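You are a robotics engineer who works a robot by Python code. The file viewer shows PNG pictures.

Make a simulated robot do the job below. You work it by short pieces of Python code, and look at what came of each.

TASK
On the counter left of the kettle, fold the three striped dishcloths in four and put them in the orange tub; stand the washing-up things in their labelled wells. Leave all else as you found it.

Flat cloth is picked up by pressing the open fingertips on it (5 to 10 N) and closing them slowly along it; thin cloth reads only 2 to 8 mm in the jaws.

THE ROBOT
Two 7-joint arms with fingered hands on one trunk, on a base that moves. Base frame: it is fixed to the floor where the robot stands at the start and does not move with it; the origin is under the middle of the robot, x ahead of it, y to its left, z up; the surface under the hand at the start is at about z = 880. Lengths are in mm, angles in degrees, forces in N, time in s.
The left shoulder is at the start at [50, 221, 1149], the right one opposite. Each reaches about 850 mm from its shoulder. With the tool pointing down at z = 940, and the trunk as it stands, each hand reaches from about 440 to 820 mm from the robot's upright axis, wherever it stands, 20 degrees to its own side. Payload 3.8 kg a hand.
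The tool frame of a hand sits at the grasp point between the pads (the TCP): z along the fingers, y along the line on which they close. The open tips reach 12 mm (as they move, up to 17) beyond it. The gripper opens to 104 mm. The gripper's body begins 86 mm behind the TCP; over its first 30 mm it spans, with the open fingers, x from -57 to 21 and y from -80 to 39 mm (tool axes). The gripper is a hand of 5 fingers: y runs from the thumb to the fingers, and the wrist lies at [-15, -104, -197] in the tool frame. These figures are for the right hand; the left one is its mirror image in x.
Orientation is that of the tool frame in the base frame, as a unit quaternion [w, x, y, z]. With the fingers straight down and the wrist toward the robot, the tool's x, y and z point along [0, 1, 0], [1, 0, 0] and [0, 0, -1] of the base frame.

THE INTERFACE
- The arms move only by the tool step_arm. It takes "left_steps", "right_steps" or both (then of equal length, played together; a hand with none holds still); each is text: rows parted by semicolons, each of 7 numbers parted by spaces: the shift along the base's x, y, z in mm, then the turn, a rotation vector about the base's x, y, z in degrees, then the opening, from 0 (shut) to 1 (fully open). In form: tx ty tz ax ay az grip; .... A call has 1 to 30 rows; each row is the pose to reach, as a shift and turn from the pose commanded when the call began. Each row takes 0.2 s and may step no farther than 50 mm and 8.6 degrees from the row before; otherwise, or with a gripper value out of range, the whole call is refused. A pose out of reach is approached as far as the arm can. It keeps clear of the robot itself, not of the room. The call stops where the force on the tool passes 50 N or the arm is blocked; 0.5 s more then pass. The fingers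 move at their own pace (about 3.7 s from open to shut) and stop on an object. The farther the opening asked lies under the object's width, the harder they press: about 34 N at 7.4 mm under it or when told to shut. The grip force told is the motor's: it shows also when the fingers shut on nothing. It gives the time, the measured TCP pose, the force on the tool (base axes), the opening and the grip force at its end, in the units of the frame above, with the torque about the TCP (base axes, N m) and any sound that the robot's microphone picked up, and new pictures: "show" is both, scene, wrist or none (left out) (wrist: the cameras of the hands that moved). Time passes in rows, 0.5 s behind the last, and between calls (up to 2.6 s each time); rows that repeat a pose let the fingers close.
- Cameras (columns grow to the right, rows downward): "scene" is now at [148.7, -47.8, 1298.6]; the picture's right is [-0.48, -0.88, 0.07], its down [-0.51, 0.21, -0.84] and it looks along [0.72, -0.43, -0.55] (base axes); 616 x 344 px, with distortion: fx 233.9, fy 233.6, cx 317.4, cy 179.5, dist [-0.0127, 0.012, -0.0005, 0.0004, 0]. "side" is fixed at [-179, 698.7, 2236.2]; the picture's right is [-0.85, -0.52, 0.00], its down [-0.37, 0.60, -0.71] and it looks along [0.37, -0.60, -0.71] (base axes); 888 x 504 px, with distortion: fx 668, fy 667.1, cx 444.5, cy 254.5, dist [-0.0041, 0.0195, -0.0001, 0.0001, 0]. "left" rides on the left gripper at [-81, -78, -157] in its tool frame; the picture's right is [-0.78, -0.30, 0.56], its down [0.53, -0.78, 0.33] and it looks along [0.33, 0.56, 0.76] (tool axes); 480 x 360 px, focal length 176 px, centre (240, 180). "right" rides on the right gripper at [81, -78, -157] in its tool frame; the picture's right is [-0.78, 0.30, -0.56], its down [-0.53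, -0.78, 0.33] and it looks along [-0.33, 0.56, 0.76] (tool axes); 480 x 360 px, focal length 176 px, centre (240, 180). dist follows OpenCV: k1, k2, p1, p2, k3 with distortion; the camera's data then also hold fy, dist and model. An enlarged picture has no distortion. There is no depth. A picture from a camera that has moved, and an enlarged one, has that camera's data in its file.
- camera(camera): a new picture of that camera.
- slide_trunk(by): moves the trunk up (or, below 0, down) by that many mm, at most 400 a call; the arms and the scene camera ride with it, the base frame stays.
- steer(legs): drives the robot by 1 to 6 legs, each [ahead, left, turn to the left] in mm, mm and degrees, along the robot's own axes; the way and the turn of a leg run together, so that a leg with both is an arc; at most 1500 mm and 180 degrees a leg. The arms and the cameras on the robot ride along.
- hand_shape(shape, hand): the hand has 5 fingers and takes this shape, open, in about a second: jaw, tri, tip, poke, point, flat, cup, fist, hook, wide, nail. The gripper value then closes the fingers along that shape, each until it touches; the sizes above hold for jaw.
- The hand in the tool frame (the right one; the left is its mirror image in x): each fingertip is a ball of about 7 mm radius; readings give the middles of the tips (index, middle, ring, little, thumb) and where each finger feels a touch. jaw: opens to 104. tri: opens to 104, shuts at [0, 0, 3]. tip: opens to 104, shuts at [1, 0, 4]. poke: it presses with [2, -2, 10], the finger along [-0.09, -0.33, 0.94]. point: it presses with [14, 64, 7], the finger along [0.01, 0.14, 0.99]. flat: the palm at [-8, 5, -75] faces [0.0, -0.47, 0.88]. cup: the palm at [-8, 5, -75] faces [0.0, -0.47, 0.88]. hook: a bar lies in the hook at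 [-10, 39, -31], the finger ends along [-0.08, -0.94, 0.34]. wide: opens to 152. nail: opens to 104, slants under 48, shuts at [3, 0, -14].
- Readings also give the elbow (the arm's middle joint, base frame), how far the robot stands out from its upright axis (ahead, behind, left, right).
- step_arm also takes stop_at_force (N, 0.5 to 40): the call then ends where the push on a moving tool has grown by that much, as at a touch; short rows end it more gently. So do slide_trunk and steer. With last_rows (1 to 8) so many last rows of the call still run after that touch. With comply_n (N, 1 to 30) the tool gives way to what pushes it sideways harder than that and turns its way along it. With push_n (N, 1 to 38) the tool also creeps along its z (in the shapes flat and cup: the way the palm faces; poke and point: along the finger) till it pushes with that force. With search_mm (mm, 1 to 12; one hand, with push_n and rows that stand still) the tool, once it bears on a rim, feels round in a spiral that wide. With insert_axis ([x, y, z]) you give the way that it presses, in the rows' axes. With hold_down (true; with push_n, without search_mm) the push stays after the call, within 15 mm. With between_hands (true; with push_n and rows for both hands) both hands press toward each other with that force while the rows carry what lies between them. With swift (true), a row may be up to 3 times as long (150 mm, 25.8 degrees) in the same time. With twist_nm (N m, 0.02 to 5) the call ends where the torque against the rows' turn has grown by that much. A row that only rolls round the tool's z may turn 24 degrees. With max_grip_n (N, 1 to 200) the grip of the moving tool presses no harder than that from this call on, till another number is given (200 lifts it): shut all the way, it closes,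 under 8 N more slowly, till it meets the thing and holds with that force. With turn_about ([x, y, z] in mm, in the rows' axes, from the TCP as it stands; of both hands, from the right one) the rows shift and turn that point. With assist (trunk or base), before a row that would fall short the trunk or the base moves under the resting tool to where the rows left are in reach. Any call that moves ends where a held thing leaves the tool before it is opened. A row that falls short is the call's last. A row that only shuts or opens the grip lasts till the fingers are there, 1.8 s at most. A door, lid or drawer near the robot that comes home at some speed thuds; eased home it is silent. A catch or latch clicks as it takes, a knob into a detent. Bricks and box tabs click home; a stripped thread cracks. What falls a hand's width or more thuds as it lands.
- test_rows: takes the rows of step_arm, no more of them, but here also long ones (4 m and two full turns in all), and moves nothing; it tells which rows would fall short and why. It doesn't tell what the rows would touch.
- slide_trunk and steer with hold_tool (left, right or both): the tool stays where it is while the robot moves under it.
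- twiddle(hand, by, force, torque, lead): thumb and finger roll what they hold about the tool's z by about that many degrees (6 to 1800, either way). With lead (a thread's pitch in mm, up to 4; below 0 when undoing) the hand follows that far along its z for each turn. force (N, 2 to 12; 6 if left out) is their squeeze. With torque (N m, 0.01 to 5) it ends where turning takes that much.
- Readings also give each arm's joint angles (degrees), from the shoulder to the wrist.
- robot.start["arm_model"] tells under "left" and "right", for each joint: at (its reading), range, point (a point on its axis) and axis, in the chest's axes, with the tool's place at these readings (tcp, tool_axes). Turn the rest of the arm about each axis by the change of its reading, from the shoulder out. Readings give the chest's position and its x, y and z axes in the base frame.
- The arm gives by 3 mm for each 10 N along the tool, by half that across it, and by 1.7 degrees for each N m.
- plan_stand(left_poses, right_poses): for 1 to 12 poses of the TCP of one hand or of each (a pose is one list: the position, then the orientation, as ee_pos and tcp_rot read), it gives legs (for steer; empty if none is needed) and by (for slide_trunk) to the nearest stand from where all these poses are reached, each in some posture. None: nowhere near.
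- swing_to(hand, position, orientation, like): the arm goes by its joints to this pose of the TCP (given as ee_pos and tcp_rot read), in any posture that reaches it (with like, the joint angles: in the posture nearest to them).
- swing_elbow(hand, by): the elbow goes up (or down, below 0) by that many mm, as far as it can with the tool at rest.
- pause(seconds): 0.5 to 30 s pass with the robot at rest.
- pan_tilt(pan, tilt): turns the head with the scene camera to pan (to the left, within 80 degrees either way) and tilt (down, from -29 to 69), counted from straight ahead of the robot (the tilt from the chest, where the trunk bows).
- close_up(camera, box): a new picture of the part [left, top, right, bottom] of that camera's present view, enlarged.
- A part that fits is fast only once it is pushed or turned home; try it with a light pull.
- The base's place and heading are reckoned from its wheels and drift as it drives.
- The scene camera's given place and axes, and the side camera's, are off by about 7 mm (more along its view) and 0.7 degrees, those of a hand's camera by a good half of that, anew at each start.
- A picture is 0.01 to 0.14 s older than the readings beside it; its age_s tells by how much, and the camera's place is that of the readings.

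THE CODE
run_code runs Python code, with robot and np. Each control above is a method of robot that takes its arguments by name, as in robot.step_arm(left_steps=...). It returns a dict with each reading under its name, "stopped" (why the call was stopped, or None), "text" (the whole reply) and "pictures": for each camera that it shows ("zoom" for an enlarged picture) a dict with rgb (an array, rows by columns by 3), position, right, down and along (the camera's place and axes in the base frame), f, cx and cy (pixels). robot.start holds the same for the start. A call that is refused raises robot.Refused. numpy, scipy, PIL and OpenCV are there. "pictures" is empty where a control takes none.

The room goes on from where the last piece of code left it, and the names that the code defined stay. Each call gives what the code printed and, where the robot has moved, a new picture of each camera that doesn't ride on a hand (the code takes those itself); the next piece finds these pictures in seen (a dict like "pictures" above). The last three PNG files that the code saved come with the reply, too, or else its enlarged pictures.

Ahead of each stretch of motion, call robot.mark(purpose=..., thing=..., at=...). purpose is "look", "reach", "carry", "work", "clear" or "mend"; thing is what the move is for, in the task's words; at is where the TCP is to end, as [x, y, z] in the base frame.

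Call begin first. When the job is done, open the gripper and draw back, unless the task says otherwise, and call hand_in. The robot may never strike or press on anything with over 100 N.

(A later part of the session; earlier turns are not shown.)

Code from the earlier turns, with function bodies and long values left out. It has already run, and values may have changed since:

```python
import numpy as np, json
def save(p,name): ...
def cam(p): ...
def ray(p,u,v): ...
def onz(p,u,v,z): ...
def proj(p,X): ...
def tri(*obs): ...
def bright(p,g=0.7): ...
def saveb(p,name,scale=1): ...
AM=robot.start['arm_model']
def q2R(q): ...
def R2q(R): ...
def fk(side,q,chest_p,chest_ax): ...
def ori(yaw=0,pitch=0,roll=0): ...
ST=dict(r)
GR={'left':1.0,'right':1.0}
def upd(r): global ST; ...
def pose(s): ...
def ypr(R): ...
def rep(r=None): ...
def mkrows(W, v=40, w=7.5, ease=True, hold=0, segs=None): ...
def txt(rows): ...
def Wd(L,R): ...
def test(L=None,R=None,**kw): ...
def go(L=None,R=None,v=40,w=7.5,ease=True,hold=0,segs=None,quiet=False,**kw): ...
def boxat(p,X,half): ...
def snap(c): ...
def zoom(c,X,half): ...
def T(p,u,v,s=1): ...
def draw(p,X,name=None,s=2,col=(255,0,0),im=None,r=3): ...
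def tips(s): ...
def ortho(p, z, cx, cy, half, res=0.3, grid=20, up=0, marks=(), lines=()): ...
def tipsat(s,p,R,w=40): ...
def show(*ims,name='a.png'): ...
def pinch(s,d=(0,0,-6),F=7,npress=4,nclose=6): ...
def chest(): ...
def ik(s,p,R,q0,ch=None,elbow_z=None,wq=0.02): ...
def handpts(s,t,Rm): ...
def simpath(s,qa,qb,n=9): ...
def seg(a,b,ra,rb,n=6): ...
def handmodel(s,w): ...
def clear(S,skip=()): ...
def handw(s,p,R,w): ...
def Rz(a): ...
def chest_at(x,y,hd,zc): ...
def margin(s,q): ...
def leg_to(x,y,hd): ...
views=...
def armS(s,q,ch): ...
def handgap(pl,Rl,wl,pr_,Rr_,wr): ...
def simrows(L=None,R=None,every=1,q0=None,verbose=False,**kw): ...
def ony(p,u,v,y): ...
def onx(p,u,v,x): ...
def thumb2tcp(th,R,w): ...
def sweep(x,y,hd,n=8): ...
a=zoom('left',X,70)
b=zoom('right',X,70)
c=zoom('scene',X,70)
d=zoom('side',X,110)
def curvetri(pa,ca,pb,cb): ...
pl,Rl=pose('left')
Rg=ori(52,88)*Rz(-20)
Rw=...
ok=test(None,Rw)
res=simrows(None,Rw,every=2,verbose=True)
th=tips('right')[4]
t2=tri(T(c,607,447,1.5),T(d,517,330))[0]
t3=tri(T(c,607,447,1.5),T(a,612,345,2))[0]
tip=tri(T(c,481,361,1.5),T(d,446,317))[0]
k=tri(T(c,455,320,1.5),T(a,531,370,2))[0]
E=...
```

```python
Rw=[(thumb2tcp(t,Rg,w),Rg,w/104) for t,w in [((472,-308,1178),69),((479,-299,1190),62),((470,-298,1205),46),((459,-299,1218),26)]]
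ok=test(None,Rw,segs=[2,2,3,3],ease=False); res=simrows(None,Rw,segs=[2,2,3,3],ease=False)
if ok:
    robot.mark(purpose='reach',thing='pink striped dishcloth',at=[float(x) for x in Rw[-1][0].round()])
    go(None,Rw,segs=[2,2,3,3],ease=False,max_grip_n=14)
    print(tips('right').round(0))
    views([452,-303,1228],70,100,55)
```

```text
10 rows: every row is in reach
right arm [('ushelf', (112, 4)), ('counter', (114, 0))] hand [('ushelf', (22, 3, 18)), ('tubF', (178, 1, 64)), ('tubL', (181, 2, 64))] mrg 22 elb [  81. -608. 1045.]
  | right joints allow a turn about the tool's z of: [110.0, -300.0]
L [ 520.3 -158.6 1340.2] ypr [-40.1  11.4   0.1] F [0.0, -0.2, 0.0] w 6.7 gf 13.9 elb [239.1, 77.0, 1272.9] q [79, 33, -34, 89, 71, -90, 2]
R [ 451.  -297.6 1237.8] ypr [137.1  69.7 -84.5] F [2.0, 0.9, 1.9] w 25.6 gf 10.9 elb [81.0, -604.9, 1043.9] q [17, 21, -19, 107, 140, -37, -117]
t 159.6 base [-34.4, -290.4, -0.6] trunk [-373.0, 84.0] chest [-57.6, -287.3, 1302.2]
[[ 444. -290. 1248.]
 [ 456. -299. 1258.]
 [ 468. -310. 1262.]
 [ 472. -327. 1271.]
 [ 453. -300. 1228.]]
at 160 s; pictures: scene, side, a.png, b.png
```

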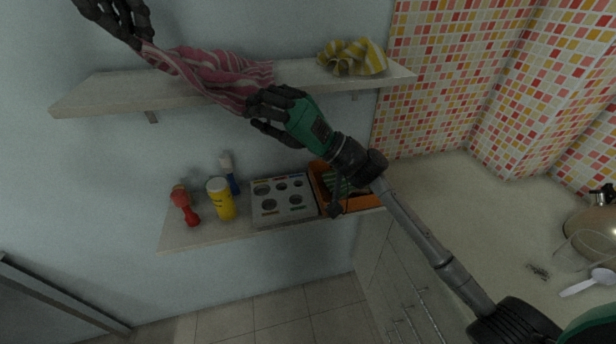

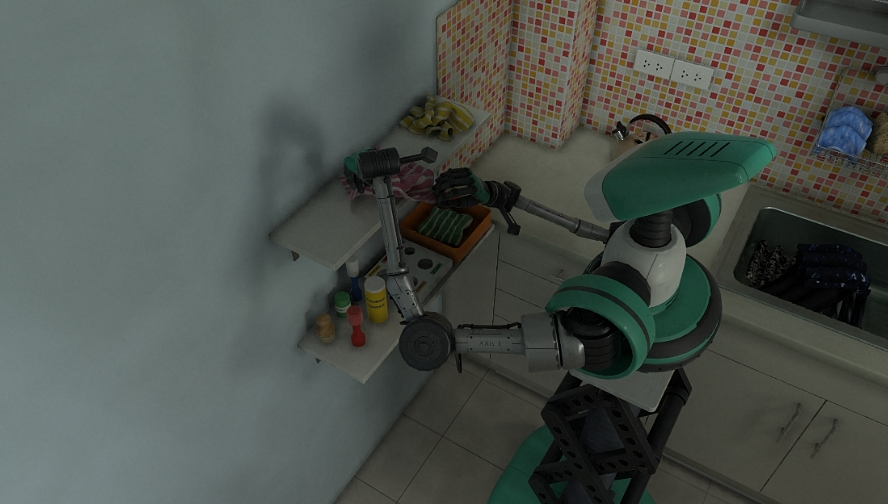

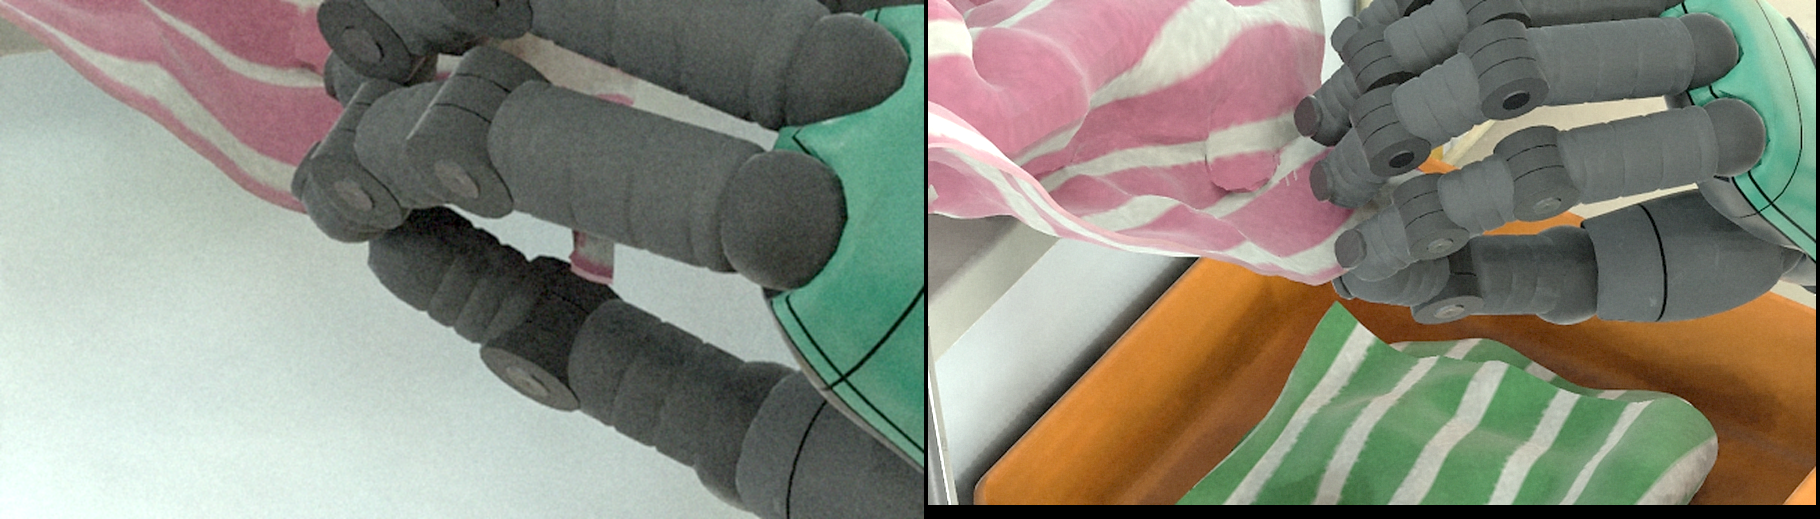

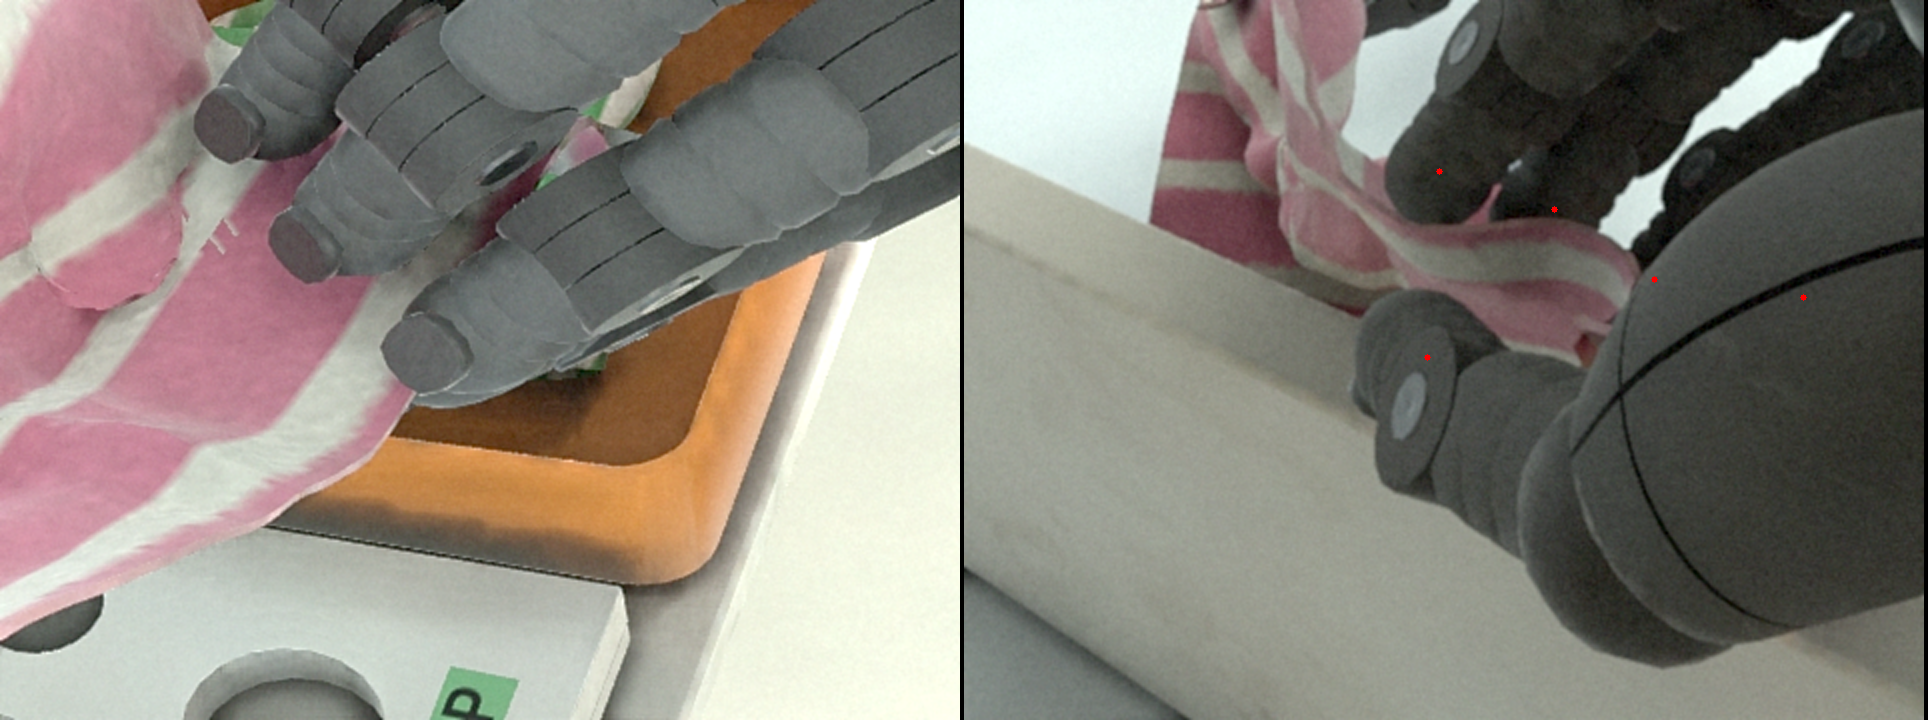

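```python
print(ST['right_fingertips'],ST.get('right_touch'))
tp=tips('right')
print('tip',tri(T(c,610,283,1.5),T(a,600,125,2)))
ca=np.array([(0,640),(130,580),(270,520),(330,485),(385,440),(412,398)])/2
cb=np.array([(1255-964,120),(1290-964,165),(1350-964,185),(1400-964,215),(1450-964,228),(1520-964,222),(1590-964,228),(1635-964,262)])/2
cc=np.array([(40,40),(100,85),(170,140),(240,190),(305,212)])/1.5
for r_ in curvetri(a,ca,c,cc): print('a-c',r_)
for r_ in curvetri(a,ca,b,cb): print('a-b',r_)
a=zoom('left',tp[4],45)
show(draw(a,tp),ortho(a,1240,455,-300,45,res=0.15,grid=10,marks=[t[:2] for t in tp]))
```

```text
[[5.9, 13.1, 1.8], [-11.3, 17.4, 1.6], [-28.3, 15.9, 0.3], [-43.4, 18.8, -11.7], [0.3, -10.0, -0.5]] None
tip (array([ 446.6, -328.4, 1228.6]), [6.2, 6.2])
a-c (array([ 477.4, -246.6, 1256.5]), [1.5, 1.5])
a-c (array([ 469. , -257.6, 1250.9]), [0.0, 0.0])
a-c (array([ 463.5, -275.2, 1235.5]), [0.0, 0.0])
a-c (array([ 459.4, -281. , 1234.7]), [0.1, 0.1])
a-c (array([ 453.8, -283. , 1238.9]), [2.2, 2.2])
a-c (array([ 451.1, -284.8, 1241.8]), [4.2, 4.2])
a-b (array([ 473.8, -242.2, 1263.4]), [0.0, 0.0])
a-b (array([ 466.5, -254.5, 1257.5]), [0.0, 0.0])
a-b (array([ 458.3, -267.1, 1251.6]), [0.0, 0.0])
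a-b (array([ 455.1, -273.6, 1248.9]), [0.0, 0.0])
a-b (array([ 452.8, -281.4, 1246.1]), [0.0, 0.0])
a-b (array([ 452. , -287.1, 1245.7]), [0.0, 0.0])
at 160 s; pictures: a.png
```

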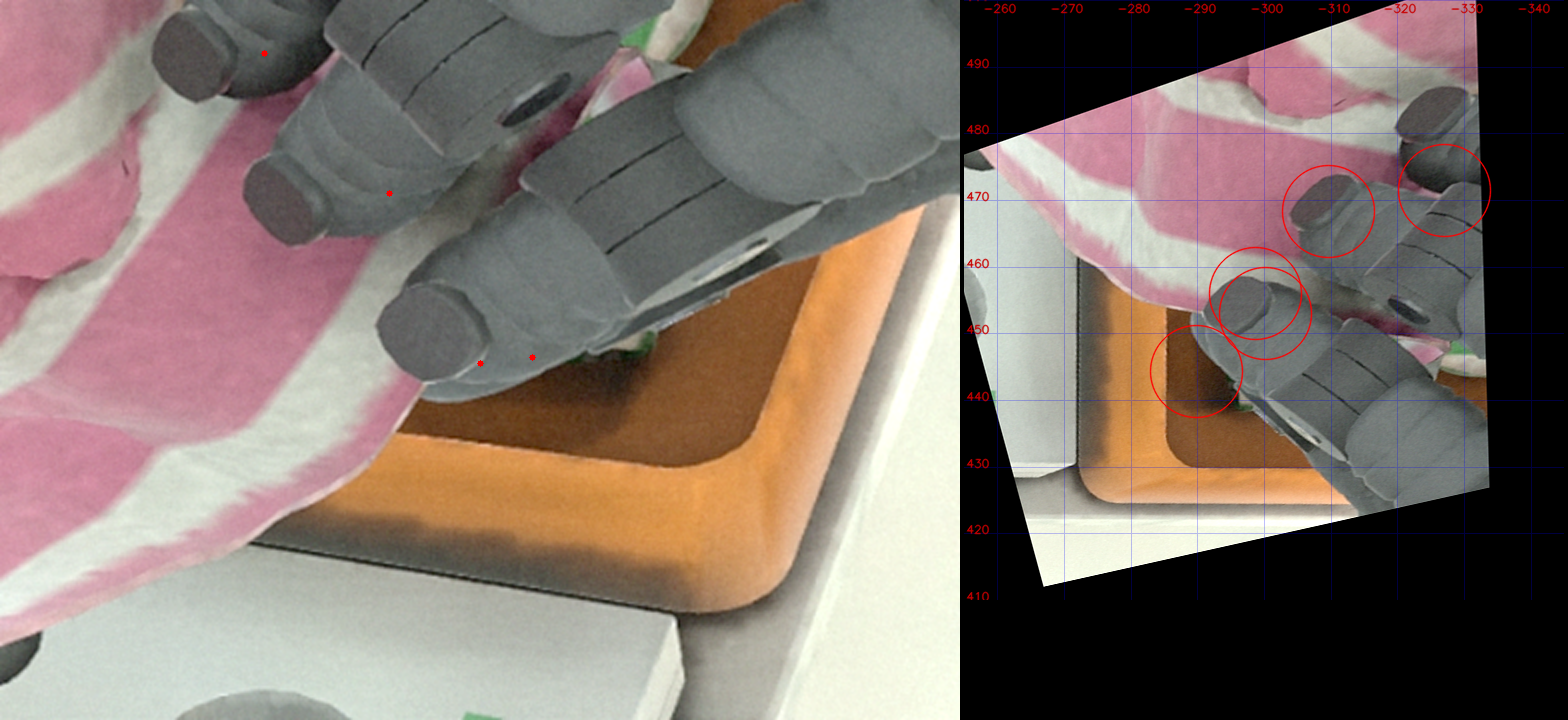

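```python
GR['right']=0.25
Rw=[(thumb2tcp((455,-301,1224),Rg,31),Rg,0.31),(thumb2tcp((467,-304,1227),Rg,31),Rg,0.31),(thumb2tcp((466,-304,1236),Rg,4),Rg,0)]
print([w[0].round(0) for w in Rw])
robot.mark(purpose='reach',thing='pink striped dishcloth',at=[float(x) for x in Rw[-1][0].round()])
go(None,Rw,segs=[2,2,5],ease=False,hold=2,max_grip_n=14)
print(tips('right').round(0),ST['right_fingertips'])
views([460,-305,1238],70,100,55)
```

```text
[array([ 447., -299., 1246.]), array([ 459., -302., 1249.]), array([ 461., -305., 1245.])]
  | left_mean force: [-0.03, -0.16, -0.09]
  | right_mean force: [1.89, 1.02, 2.17]
  | right joints allow a turn about the tool's z of: [100.0, -310.0]
L [ 520.2 -158.6 1340.2] ypr [-40.1  11.4   0.1] F [0.0, -0.2, -0.2] w 6.7 gf 14.1 elb [239.1, 77.0, 1272.9] q [79, 33, -34, 89, 71, -90, 2]
R [ 461.5 -304.3 1245.1] ypr [135.9  70.1 -83.7] F [1.9, 1.1, 2.0] w 0.0 gf 0.1 elb [88.1, -606.1, 1046.9] q [19, 21, -18, 106, 139, -37, -115]
t 162.9 base [-34.4, -290.4, -0.6] trunk [-373.0, 84.0] chest [-57.6, -287.3, 1302.2]
[[ 459. -296. 1247.]
 [ 471. -307. 1252.]
 [ 483. -320. 1255.]
 [ 486. -338. 1264.]
 [ 466. -304. 1235.]] [[6.2, 4.4, 4.7], [-10.4, 3.3, 3.7], [-28.2, 0.1, 0.9], [-43.5, 3.6, -11.8], [0.0, -11.0, 3.5]]
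at 164 s; pictures: scene, side, a.png, b.png
```

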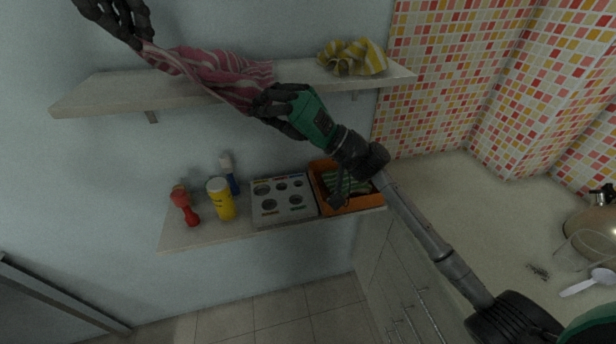

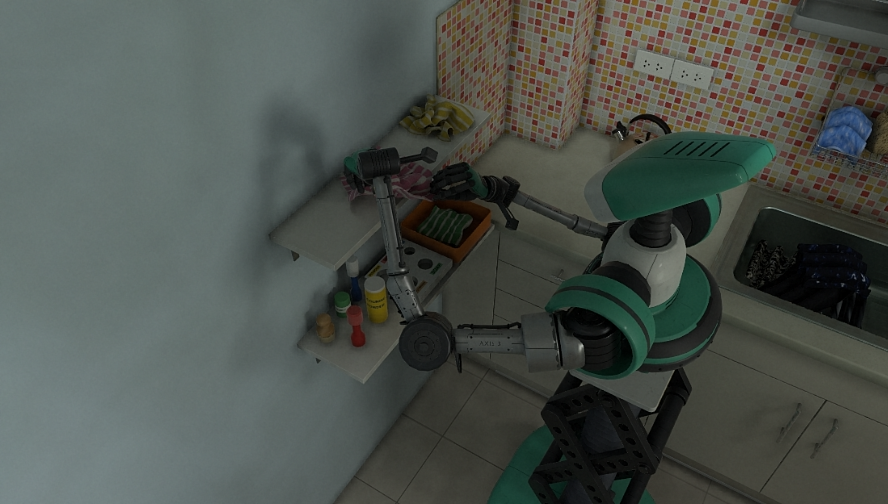

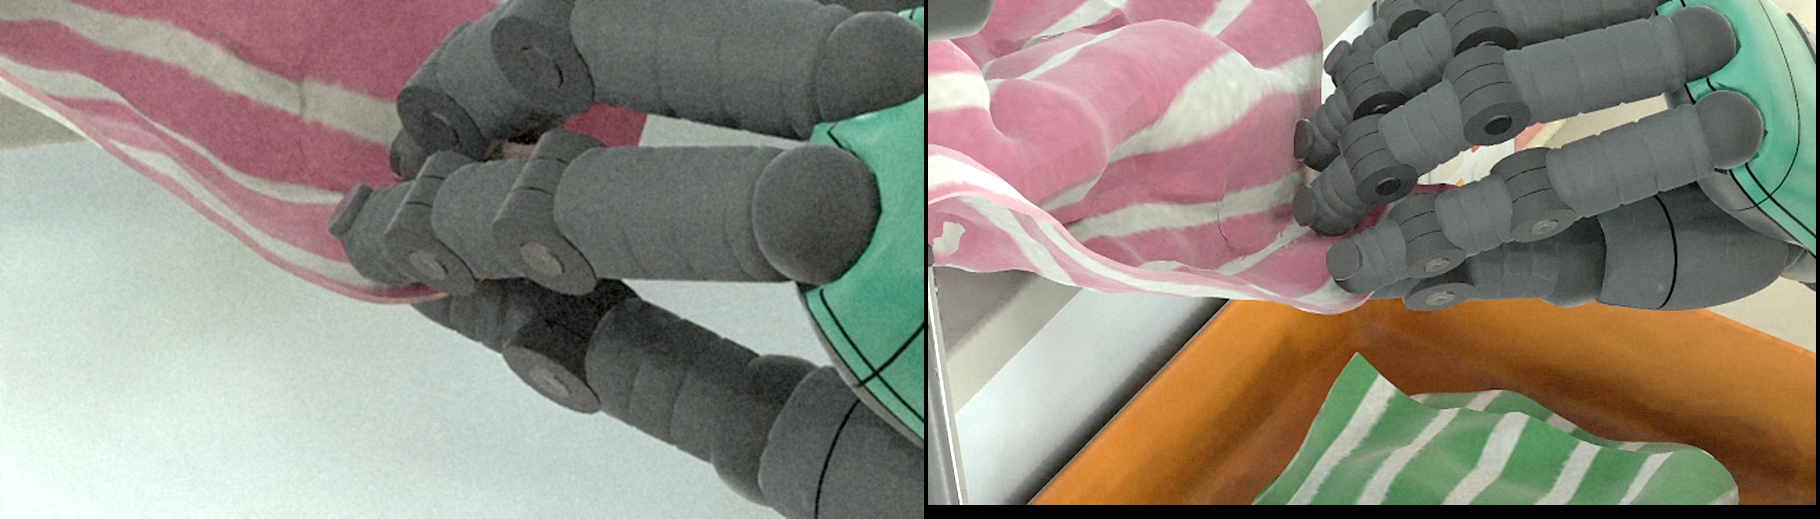

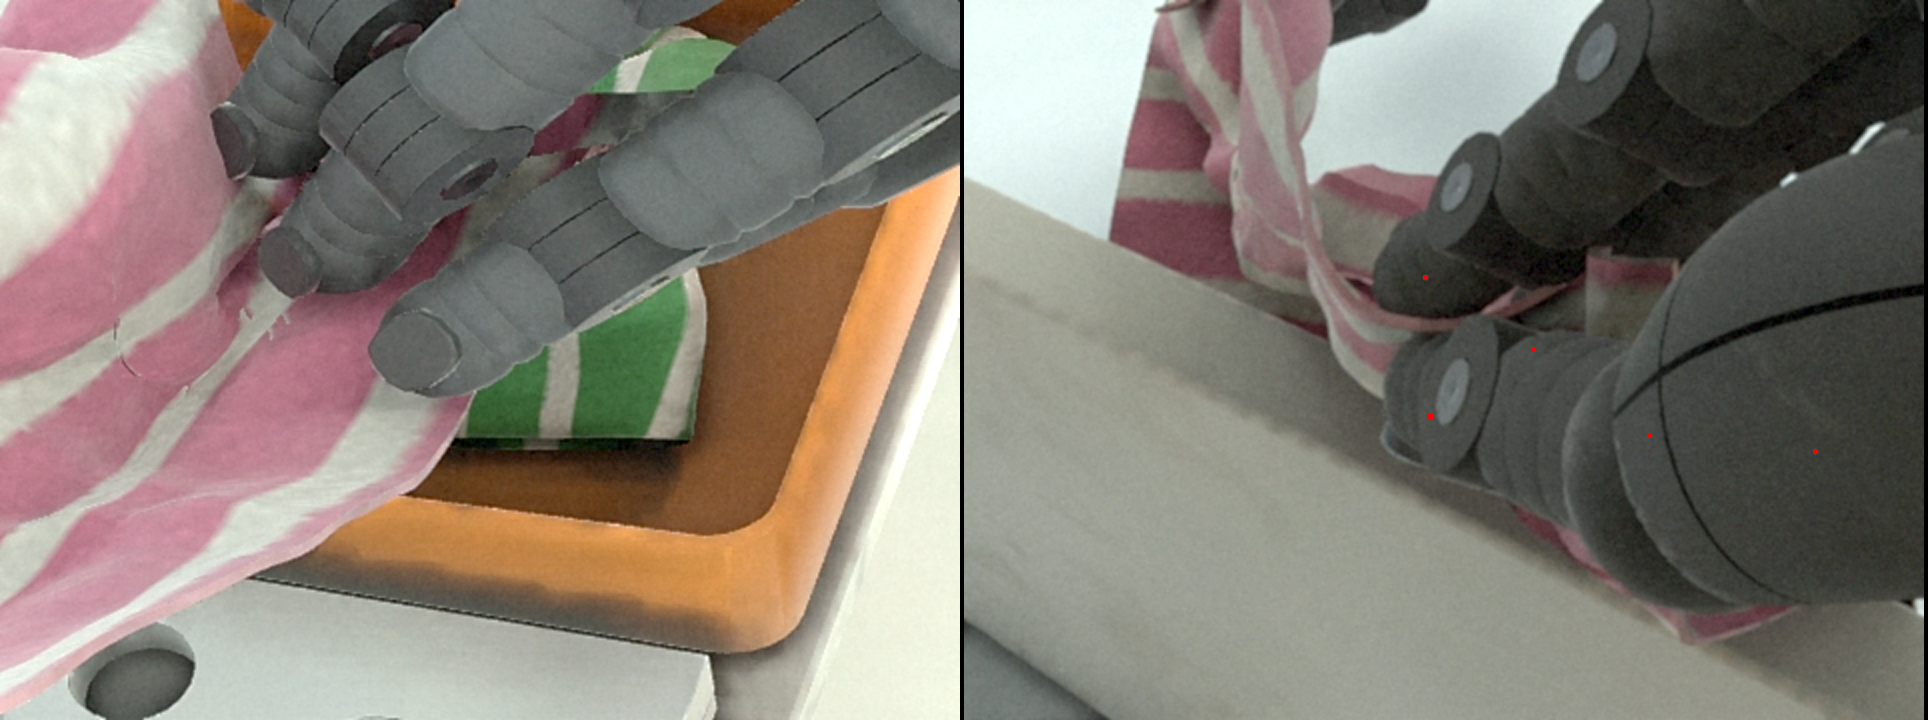

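```python
r=robot.pause(seconds=0.5); upd(r); print(r['text'])
```

```text
time: 164.4
left_ee_pos: [520.3, -158.6, 1340.2]
left_tcp_rot: [0.09, 0.902, 0.42, 0.043]
left_contact_force: [0.0, -0.2, -0.2]
left_mean force: [-0.04, -0.2, -0.09]
left_ft_torque: [0.02, -0.01, 0.0]
left_gripper_width: 6.7
left_gripper_force: 14.6
left_shape: jaw
left_fingertips: [[-6.5, 11.2, 4.1], [11.4, 9.7, 2.9], [28.3, 4.4, 0.3], [43.5, 6.9, -11.9], [-2.6, -4.0, 0.1]]
left_joint angles: [79.2, 33.4, -33.7, 88.9, 70.8, -89.9, 2.3]
left_elbow: [239.1, 77.0, 1272.9]
right_ee_pos: [461.6, -304.3, 1245.0]
right_tcp_rot: [0.336, 0.115, 0.711, 0.607]
right_contact_force: [2.0, 1.1, 2.2]
right_mean force: [1.86, 1.01, 2.18]
right_ft_torque: [-0.22, -0.01, 0.2]
right_gripper_width: 0.0
right_gripper_force: 14.4
right_shape: jaw
right_fingertips: [[7.0, 1.0, 4.1], [-12.1, 1.8, 3.3], [-28.2, 0.1, 0.9], [-43.4, 1.1, -11.7], [-1.8, -7.8, 4.2]]
right_joint angles: [18.7, 21.1, -18.3, 106.0, 139.3, -37.2, -114.8]
right_elbow: [88.1, -606.1, 1046.9]
trunk travel left (down, up): [-373.0, 84.0]
robot x, y, heading: [-34.4, -290.4, -0.6]
stands out: [600.0, 390.0, 450.0, 390.0]
chest position: [-57.6, -287.3, 1302.2]
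chest axes: [[0.9997, -0.0116, -0.0202], [0.0116, 0.9999, 0.0], [0.0202, -0.0002, 0.9998]]
head pan, tilt: [-13.9, 41.9]
at 164 s; pictures: scene, side
```

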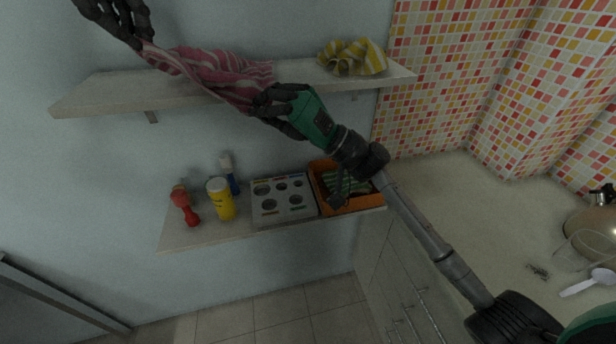

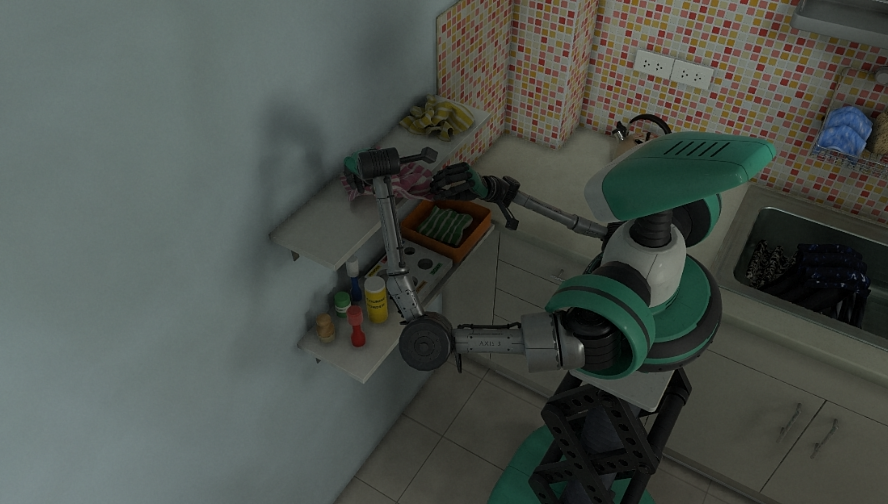

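```python
print(np.array(AM['left']['range']).tolist(), fk('left',np.array(ST['left_joint angles']),*chest())[0][:4].round(0))
L=[((500,-160,1375),ori(-38,18),None),((440,-175,1395),ori(-35,27),None),((385,-195,1370),ori(-35,35),None),((380,-215,1300),ori(-35,38),None)]
Rw=[((455,-325,1315),ori(48,70)*Rz(-14),None),((425,-352,1385),ori(40,50)*Rz(-6),None),((385,-375,1378),ori(35,42),None),((380,-395,1308),ori(35,40),None)]
for l,r_ in zip(L,Rw): print(np.linalg.norm(np.array(l[0])-r_[0]).round(0),handgap(np.array(l[0]),l[1],7,np.array(r_[0]),r_[1],0))
test(L,Rw,v=30); simrows(L,Rw,v=30,every=2,verbose=True)
```

```text
[[-66.0, 170.0], [-23.0, 147.0], [-147.0, 147.0], [2.0, 144.0], [-164.0, 164.0], [-115.0, 115.0], [-172.0, 172.0]] [[ -16. -136. 1302.]
 [ -15.  -67. 1302.]
 [  57.  -19. 1286.]
 [ 239.   78. 1273.]]
181.0 (np.float64(148.0), (np.int64(0), np.int64(0)))
178.0 (np.float64(142.0), (np.int64(0), np.int64(0)))
180.0 (np.float64(144.0), (np.int64(0), np.int64(0)))
180.0 (np.float64(144.0), (np.int64(0), np.int64(0)))
12 rows: every row is in reach
0 [ 518. -159. 1347.] [ 79.  34. -33.  89.  71. -90.   3.] [ 238.   78. 1275.] 0
2 [ 504. -160. 1372.] [ 79.  35. -31.  95.  71. -89.   7.] [ 233.   87. 1274.] 0
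4 [ 475. -165. 1388.] [ 76.  38. -27. 104.  69. -87.  14.] [ 224.  100. 1266.] 0
6 [ 431. -178. 1394.] [ 71.  41. -23. 118.  68. -86.  22.] [ 209.  115. 1250.] 0
8 [ 384. -197. 1366.] [ 58.  45. -17. 135.  62. -80.  30.] [ 181.  131. 1210.] 0
10 [ 380. -212. 1316.] [ 45.  47. -17. 142.  53. -72.  31.] [ 152.  138. 1173.] 0
11 [ 380. -215. 1300.] [ 43.  46. -18. 142.  52. -71.  30.] [ 146.  137. 1165.] 4
left arm [('ushelf', (192, 0)), ('wall', (222, 0))] hand [('ushelf', (75, 0, 36)), ('wall', (117, 0, 35)), ('brk1', (145, 0, 27))] mrg 2 elb [ 146.  137. 1165.]
0 [ 461. -308. 1258.] [  21.   26.  -20.  109.  138.  -32. -109.] [  94. -628. 1059.] 0
2 [ 456. -322. 1306.] [ 41.  52. -38. 119. 143.  -9. -87.] [ 120. -729. 1168.] 0
4 [ 444. -338. 1360.] [ 117.   68. -105.  126.  162.    6.  -68.] [ 101. -771. 1355.] 0
6 [ 419. -356. 1385.] [ 164.   59. -145.  128.  162.    5.  -42.] [  48. -750. 1454.] 14
8 [ 384. -377. 1376.] [ 161.   70. -130.  137.   68.  -29.   58.] [  35. -777. 1408.] 0
10 [ 380. -392. 1326.] [ 158.   77. -134.  141.   60.  -29.   57.] [  29. -789. 1372.] 0
11 [ 380. -395. 1308.] [ 154.   79. -133.  142.   58.  -29.   55.] [  29. -792. 1361.] 2
right arm [('ushelf', (101, 0)), ('counter', (127, 0))] hand [('ushelf', (20, 0, 18)), ('wall', (192, 0, 27)), ('brk2', (192, 0, 64))] mrg 2 elb [  29. -792. 1361.]
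at 164 s; pictures: scene, side
```

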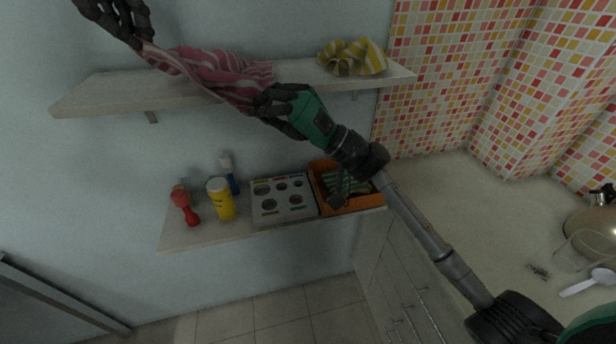

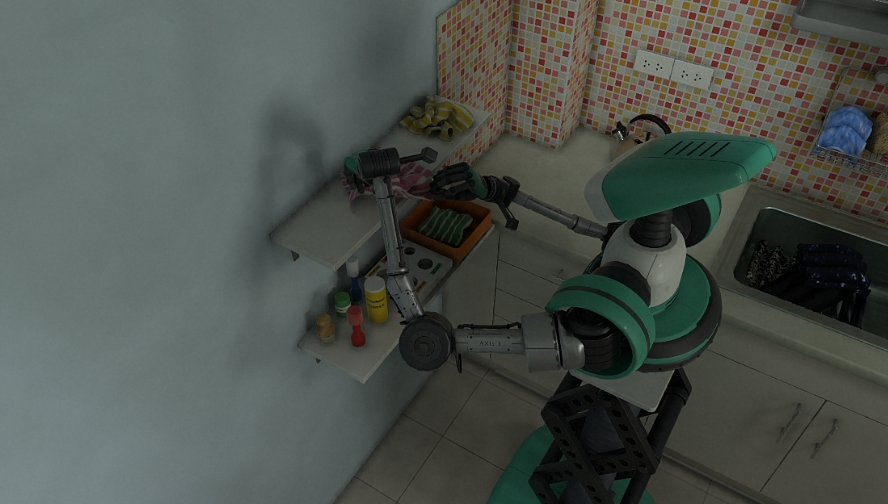

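```python
L=[((510,-160,1372),ori(-36,17),None),((465,-170,1395),ori(-28,24),None),((418,-185,1388),ori(-20,28),None),((408,-200,1320),ori(-15,30),None)]
Rw=[((462,-322,1305),ori(60,66)*Rz(-17),None),((445,-345,1375),ori(62,44)*Rz(-10),None),((418,-365,1393),ori(58,32)*Rz(-3),None),((408,-380,1328),ori(55,30),None)]
for l,r_ in zip(L,Rw): print(np.linalg.norm(np.array(l[0])-r_[0]).round(0),handgap(np.array(l[0]),l[1],7,np.array(r_[0]),r_[1],0))
test(L,Rw,v=30); simrows(L,Rw,v=30,every=2,verbose=True)
```

```text
182.0 (np.float64(149.0), (np.int64(0), np.int64(9)))
177.0 (np.float64(143.0), (np.int64(0), np.int64(0)))
180.0 (np.float64(144.0), (np.int64(3), np.int64(3)))
180.0 (np.float64(145.0), (np.int64(3), np.int64(3)))
13 rows: every row is in reach
0 [ 520. -159. 1345.] [ 79.  33. -33.  89.  71. -90.   3.] [ 239.   78. 1275.] 0
2 [ 515. -159. 1363.] [ 80.  34. -32.  91.  70. -89.   6.] [ 237.   81. 1277.] 0
4 [ 502. -161. 1380.] [ 79.  36. -31.  97.  67. -88.  12.] [ 233.   88. 1275.] 0
6 [ 472. -168. 1394.] [ 78.  38. -29. 108.  63. -89.  22.] [ 225.   99. 1271.] 0
8 [ 428. -180. 1391.] [ 76.  40. -29. 121.  57. -93.  36.] [ 218.  107. 1266.] 0
10 [ 411. -193. 1364.] [ 73.  41. -32. 130.  49. -96.  45.] [ 215.  109. 1253.] 0
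12 [ 408. -200. 1320.] [ 67.  43. -36. 136.  42. -93.  50.] [ 202.  117. 1230.] 0
12 [ 408. -200. 1320.] [ 67.  43. -36. 136.  42. -93.  50.] [ 202.  117. 1230.] 0
left arm [('ushelf', (190, 0)), ('wall', (220, 0))] hand [('ushelf', (72, 0, 36)), ('wall', (115, 0, 35)), ('brk1', (143, 0, 27))] mrg 8 elb [ 202.  117. 1230.]
0 [ 462. -306. 1252.] [  22.   25.  -20.  107.  139.  -36. -110.] [  98. -624. 1059.] 0
2 [ 462. -316. 1284.] [ 35.  39. -28. 108. 136. -32. -88.] [ 132. -683. 1121.] 0
4 [ 460. -328. 1325.] [ 55.  50. -38. 108. 128. -33. -61.] [ 154. -722. 1200.] 0
6 [ 448. -342. 1370.] [ 74.  53. -46. 106. 118. -44. -34.] [ 167. -731. 1264.] 0
8 [ 425. -359. 1391.] [ 86.  55. -50. 108. 110. -54. -12.] [ 163. -738. 1304.] 0
10 [ 411. -373. 1374.] [ 88.  60. -52. 113. 104. -55.  -1.] [ 145. -751. 1310.] 0
12 [ 408. -380. 1328.] [ 82.  65. -54. 120. 101. -49.   0.] [ 121. -766. 1297.] 0
12 [ 408. -380. 1328.] [ 82.  65. -54. 120. 101. -49.   0.] [ 121. -766. 1297.] 0
right arm [('ushelf', (70, 2)), ('counter', (127, 0))] hand [('ushelf', (17, 0, 27)), ('brk2', (166, 2, 64)), ('wall', (183, 4, 27))] mrg 24 elb [ 121. -766. 1297.]
at 164 s; pictures: scene, side
```

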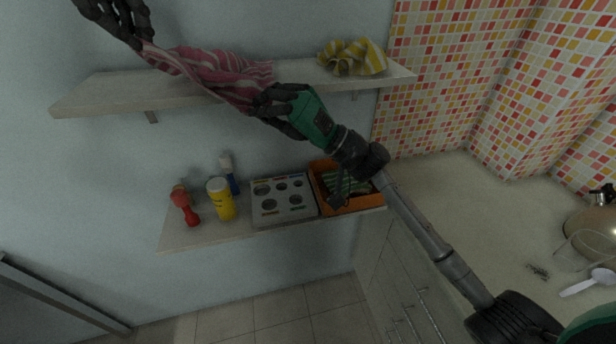

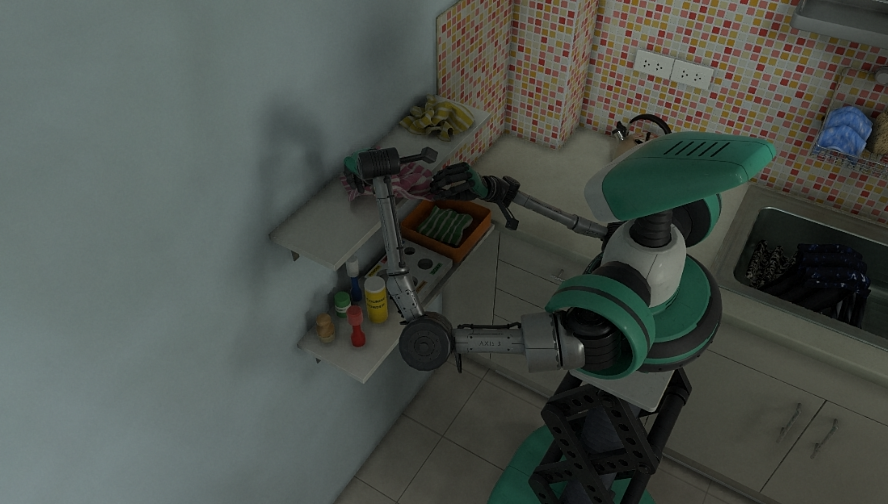

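```python
L=[((508,-160,1372),ori(-37,17),None),((462,-170,1397),ori(-32,23),None),((415,-185,1392),ori(-27,27),None),((403,-200,1335),ori(-25,28),None)]
Rw=[((455,-322,1305),ori(59,66)*Rz(-17),None),((440,-345,1377),ori(60,44)*Rz(-10),None),((415,-365,1397),ori(56,32)*Rz(-3),None),((403,-380,1342),ori(52,28),None)]
ok=test(L,Rw,v=28); res=simrows(L,Rw,v=28)
if ok:
    robot.mark(purpose='carry',thing='pink striped dishcloth',at=[403,-200,1335])
    go(L,Rw,v=28)
    views([405,-290,1230],190,220)
```

```text
12 rows: every row is in reach
left arm [('ushelf', (191, 0)), ('wall', (220, 0))] hand [('ushelf', (73, 0, 36)), ('wall', (115, 0, 35)), ('brk1', (143, 0, 27))] mrg 11 elb [ 197.  123. 1230.]
right arm [('ushelf', (78, 2)), ('counter', (128, 0))] hand [('ushelf', (18, 0, 27)), ('brk2', (173, 2, 64)), ('wall', (190, 1, 27))] mrg 24 elb [ 122. -765. 1314.]
  | left joints allow a turn about the tool's z of: [210.0, -120.0]
  | right joints allow a turn about the tool's z of: [190.0, -170.0]
L [ 403.1 -200.3 1335.2] ypr [-25.1  27.9  -0.1] F [-0.1, -0.3, 0.2] w 6.7 gf 13.7 elb [195.0, 126.9, 1234.9] q [67, 45, -30, 133, 55, -87, 40]
R [ 402.8 -380.9 1341.5] ypr [52.2 27.9  0.1] F [0.6, 0.2, 0.4] w 0.0 gf 13.6 elb [115.0, -768.2, 1327.0] q [96, 67, -66, 120, 102, -49, 5]
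t 167.3 base [-34.4, -290.4, -0.6] trunk [-373.0, 84.0] chest [-57.6, -287.3, 1302.7]
at 167 s; pictures: scene, side, a.png, b.png
```

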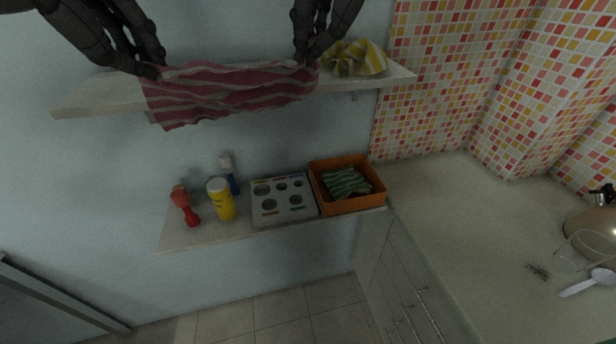

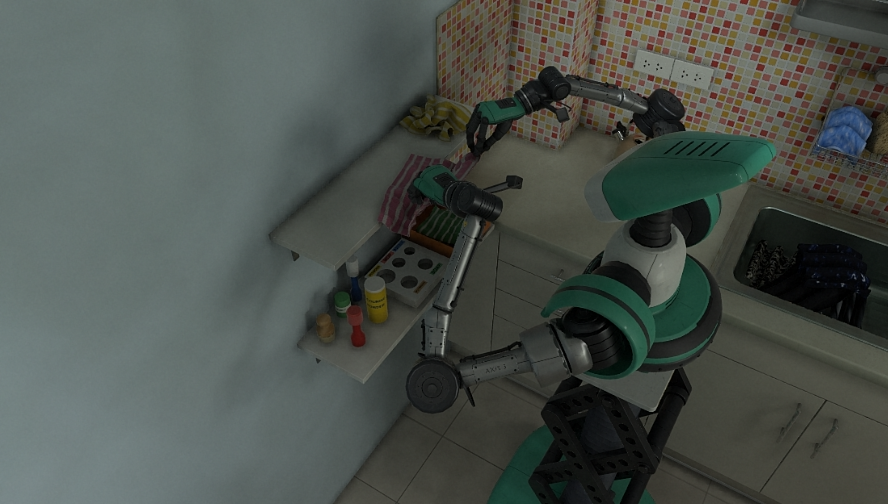

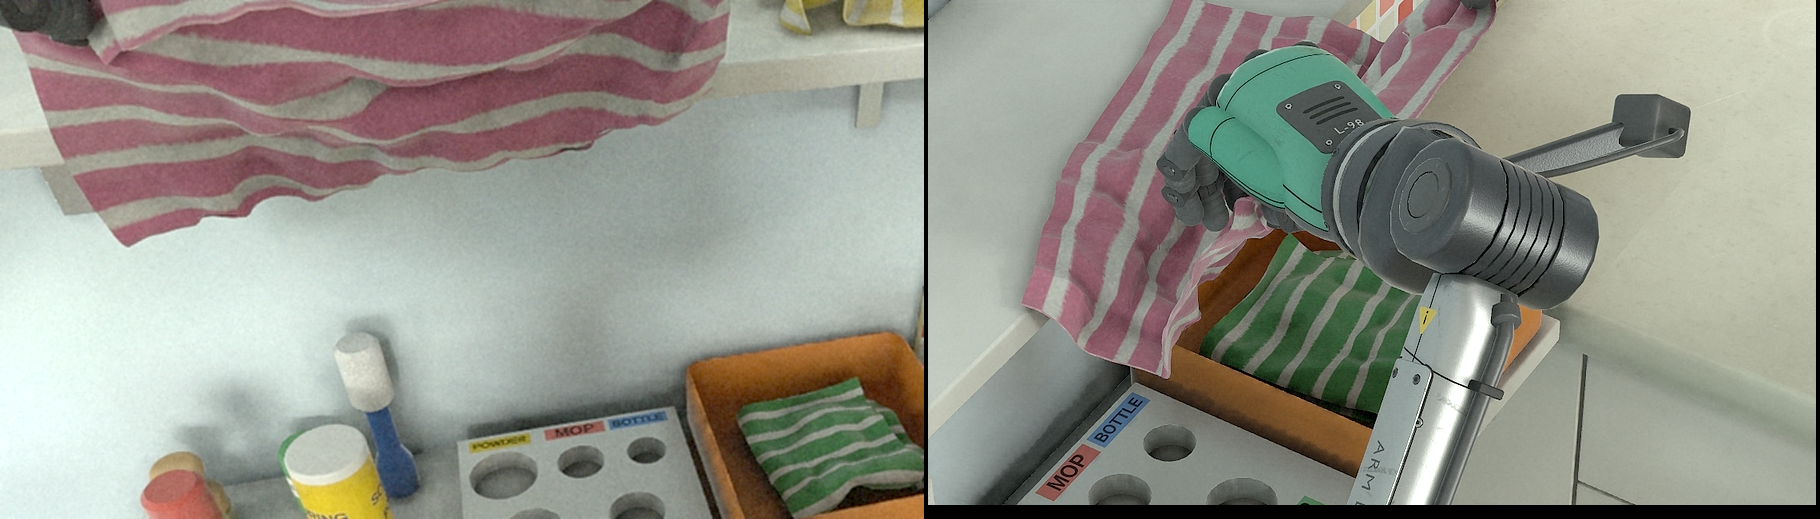

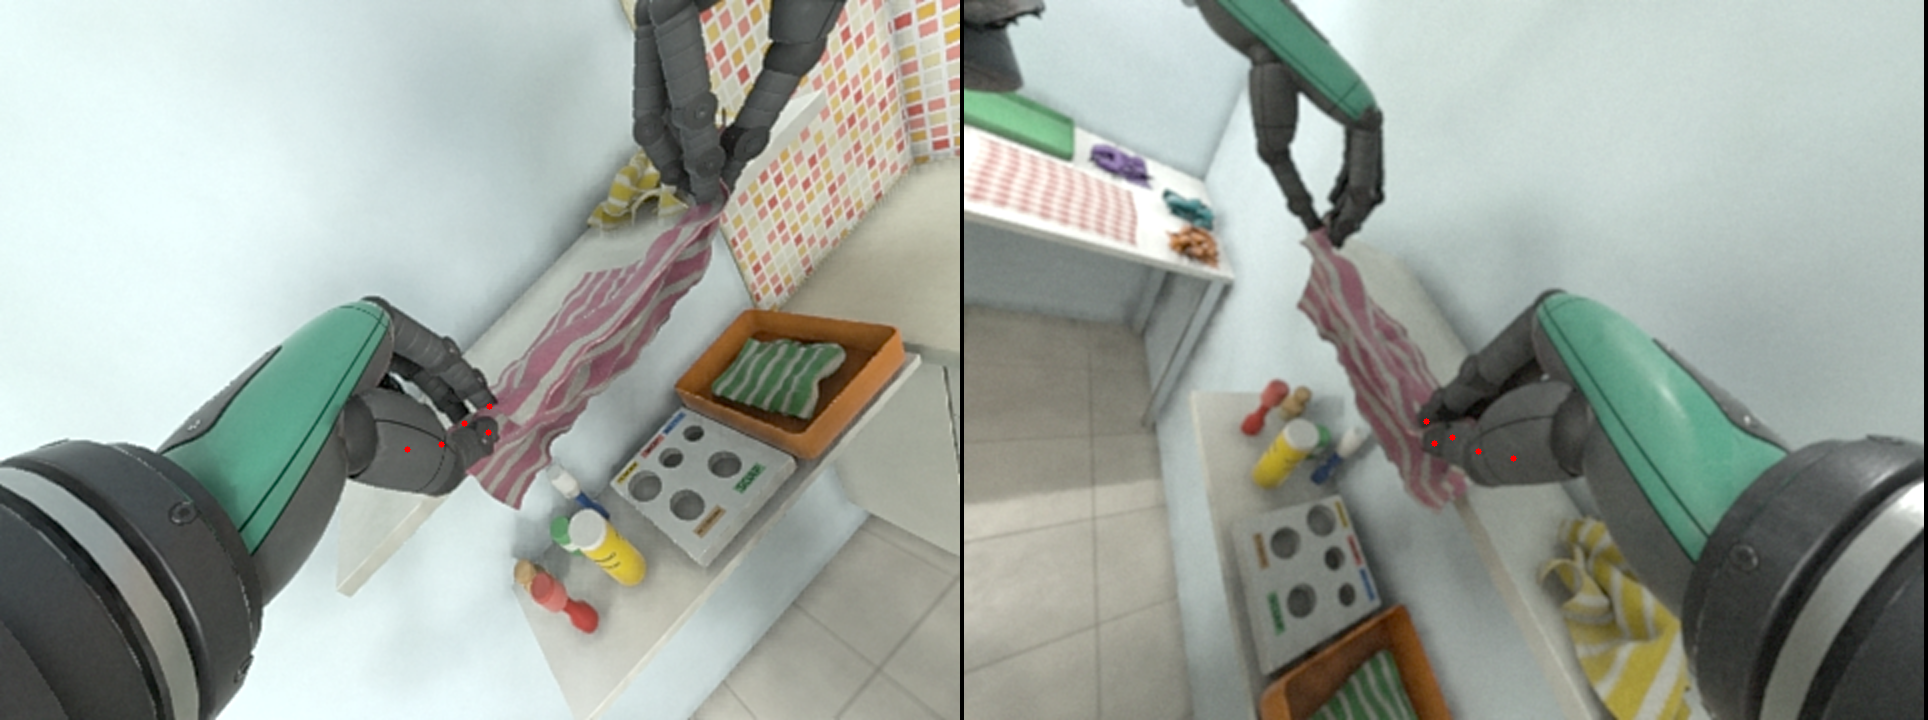

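```python
L=[((390,-260,1325),ori(-25,28),None),((392,-350,1272),ori(-25,30),None)]
Rw=[((378,-440,1332),ori(50,26),None),((385,-530,1279),ori(45,24),None)]
ok=test(L,Rw,v=30); res=simrows(L,Rw,v=30,every=2,verbose=True)
if ok:
    robot.mark(purpose='carry',thing='pink striped dishcloth',at=[392,-350,1272])
    go(L,Rw,v=30)
    views([390,-440,1180],200,220)
    sweep(5,-270,-42)
```

```text
7 rows: every row is in reach
0 [ 399. -212. 1334.] [ 68.  43. -32. 133.  53. -88.  42.] [ 203.  119. 1236.] 0
2 [ 390. -265. 1324.] [ 72.  35. -41. 133.  45. -92.  48.] [ 231.   81. 1239.] 0
4 [ 390. -315. 1299.] [ 72.  28. -49. 131.  36. -92.  53.] [ 246.   46. 1232.] 0
6 [ 392. -350. 1272.] [ 71.  23. -56. 129.  27. -91.  56.] [ 251.   24. 1220.] 0
6 [ 392. -350. 1272.] [ 71.  23. -56. 129.  27. -91.  56.] [ 251.   24. 1220.] 0
left arm [('ushelf', (197, 6)), ('brk1', (285, 6))] hand [('ushelf', (89, 6, 18)), ('brk1', (233, 0, 27)), ('wall', (257, 0, 30))] mrg 11 elb [ 251.   24. 1220.]
0 [ 396. -393. 1341.] [ 96.  69. -65. 121. 104. -50.   4.] [ 103. -774. 1326.] 0
2 [ 378. -445. 1331.] [ 95.  80. -64. 124. 111. -51.  -2.] [  54. -792. 1321.] 0
4 [ 380. -495. 1306.] [ 93.  88. -66. 124. 115. -50. -11.] [  15. -800. 1315.] 0
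6 [ 385. -530. 1279.] [ 91.  93. -69. 123. 118. -48. -18.] [  -9. -802. 1313.] 0
6 [ 385. -530. 1279.] [ 91.  93. -69. 123. 118. -48. -18.] [  -9. -802. 1313.] 0
right arm [('ushelf', (237, 6)), ('kettle', (277, 4))] hand [('ushelf', (87, 6, 27)), ('brk2', (175, 6, 27)), ('wall', (245, 0, 30))] mrg 20 elb [  -9. -802. 1313.]
  | left joints allow a turn about the tool's z of: [230.0, -30.0]
  | right joints allow a turn about the tool's z of: [170.0, -170.0]
L [ 391.6 -350.2 1271.7] ypr [-24.8  30.2  -0.1] F [0.1, -0.2, 0.2] w 6.7 gf 13.5 elb [250.9, 23.8, 1219.0] q [70, 23, -56, 130, 27, -91, 56]
R [ 385.1 -530.4 1280. ] ypr [45.2 24.1 -0.2] F [0.2, 0.5, 0.5] w 0.0 gf 13.9 elb [-10.0, -802.0, 1314.1] q [87, 93, -65, 123, 118, -48, -18]
t 169.2 base [-34.4, -290.4, -0.6] trunk [-373.0, 84.0] chest [-57.6, -287.4, 1302.7]
sweep [(('left', 'ushelf'), (23, 7, 74)), (('right', 'ushelf'), (109, 0, 27)), (('left', 'brk1'), (159, 5, 74)), (('left', 'powder'), (175, 7, 74))]
at 170 s; pictures: scene, side, a.png, b.png
```

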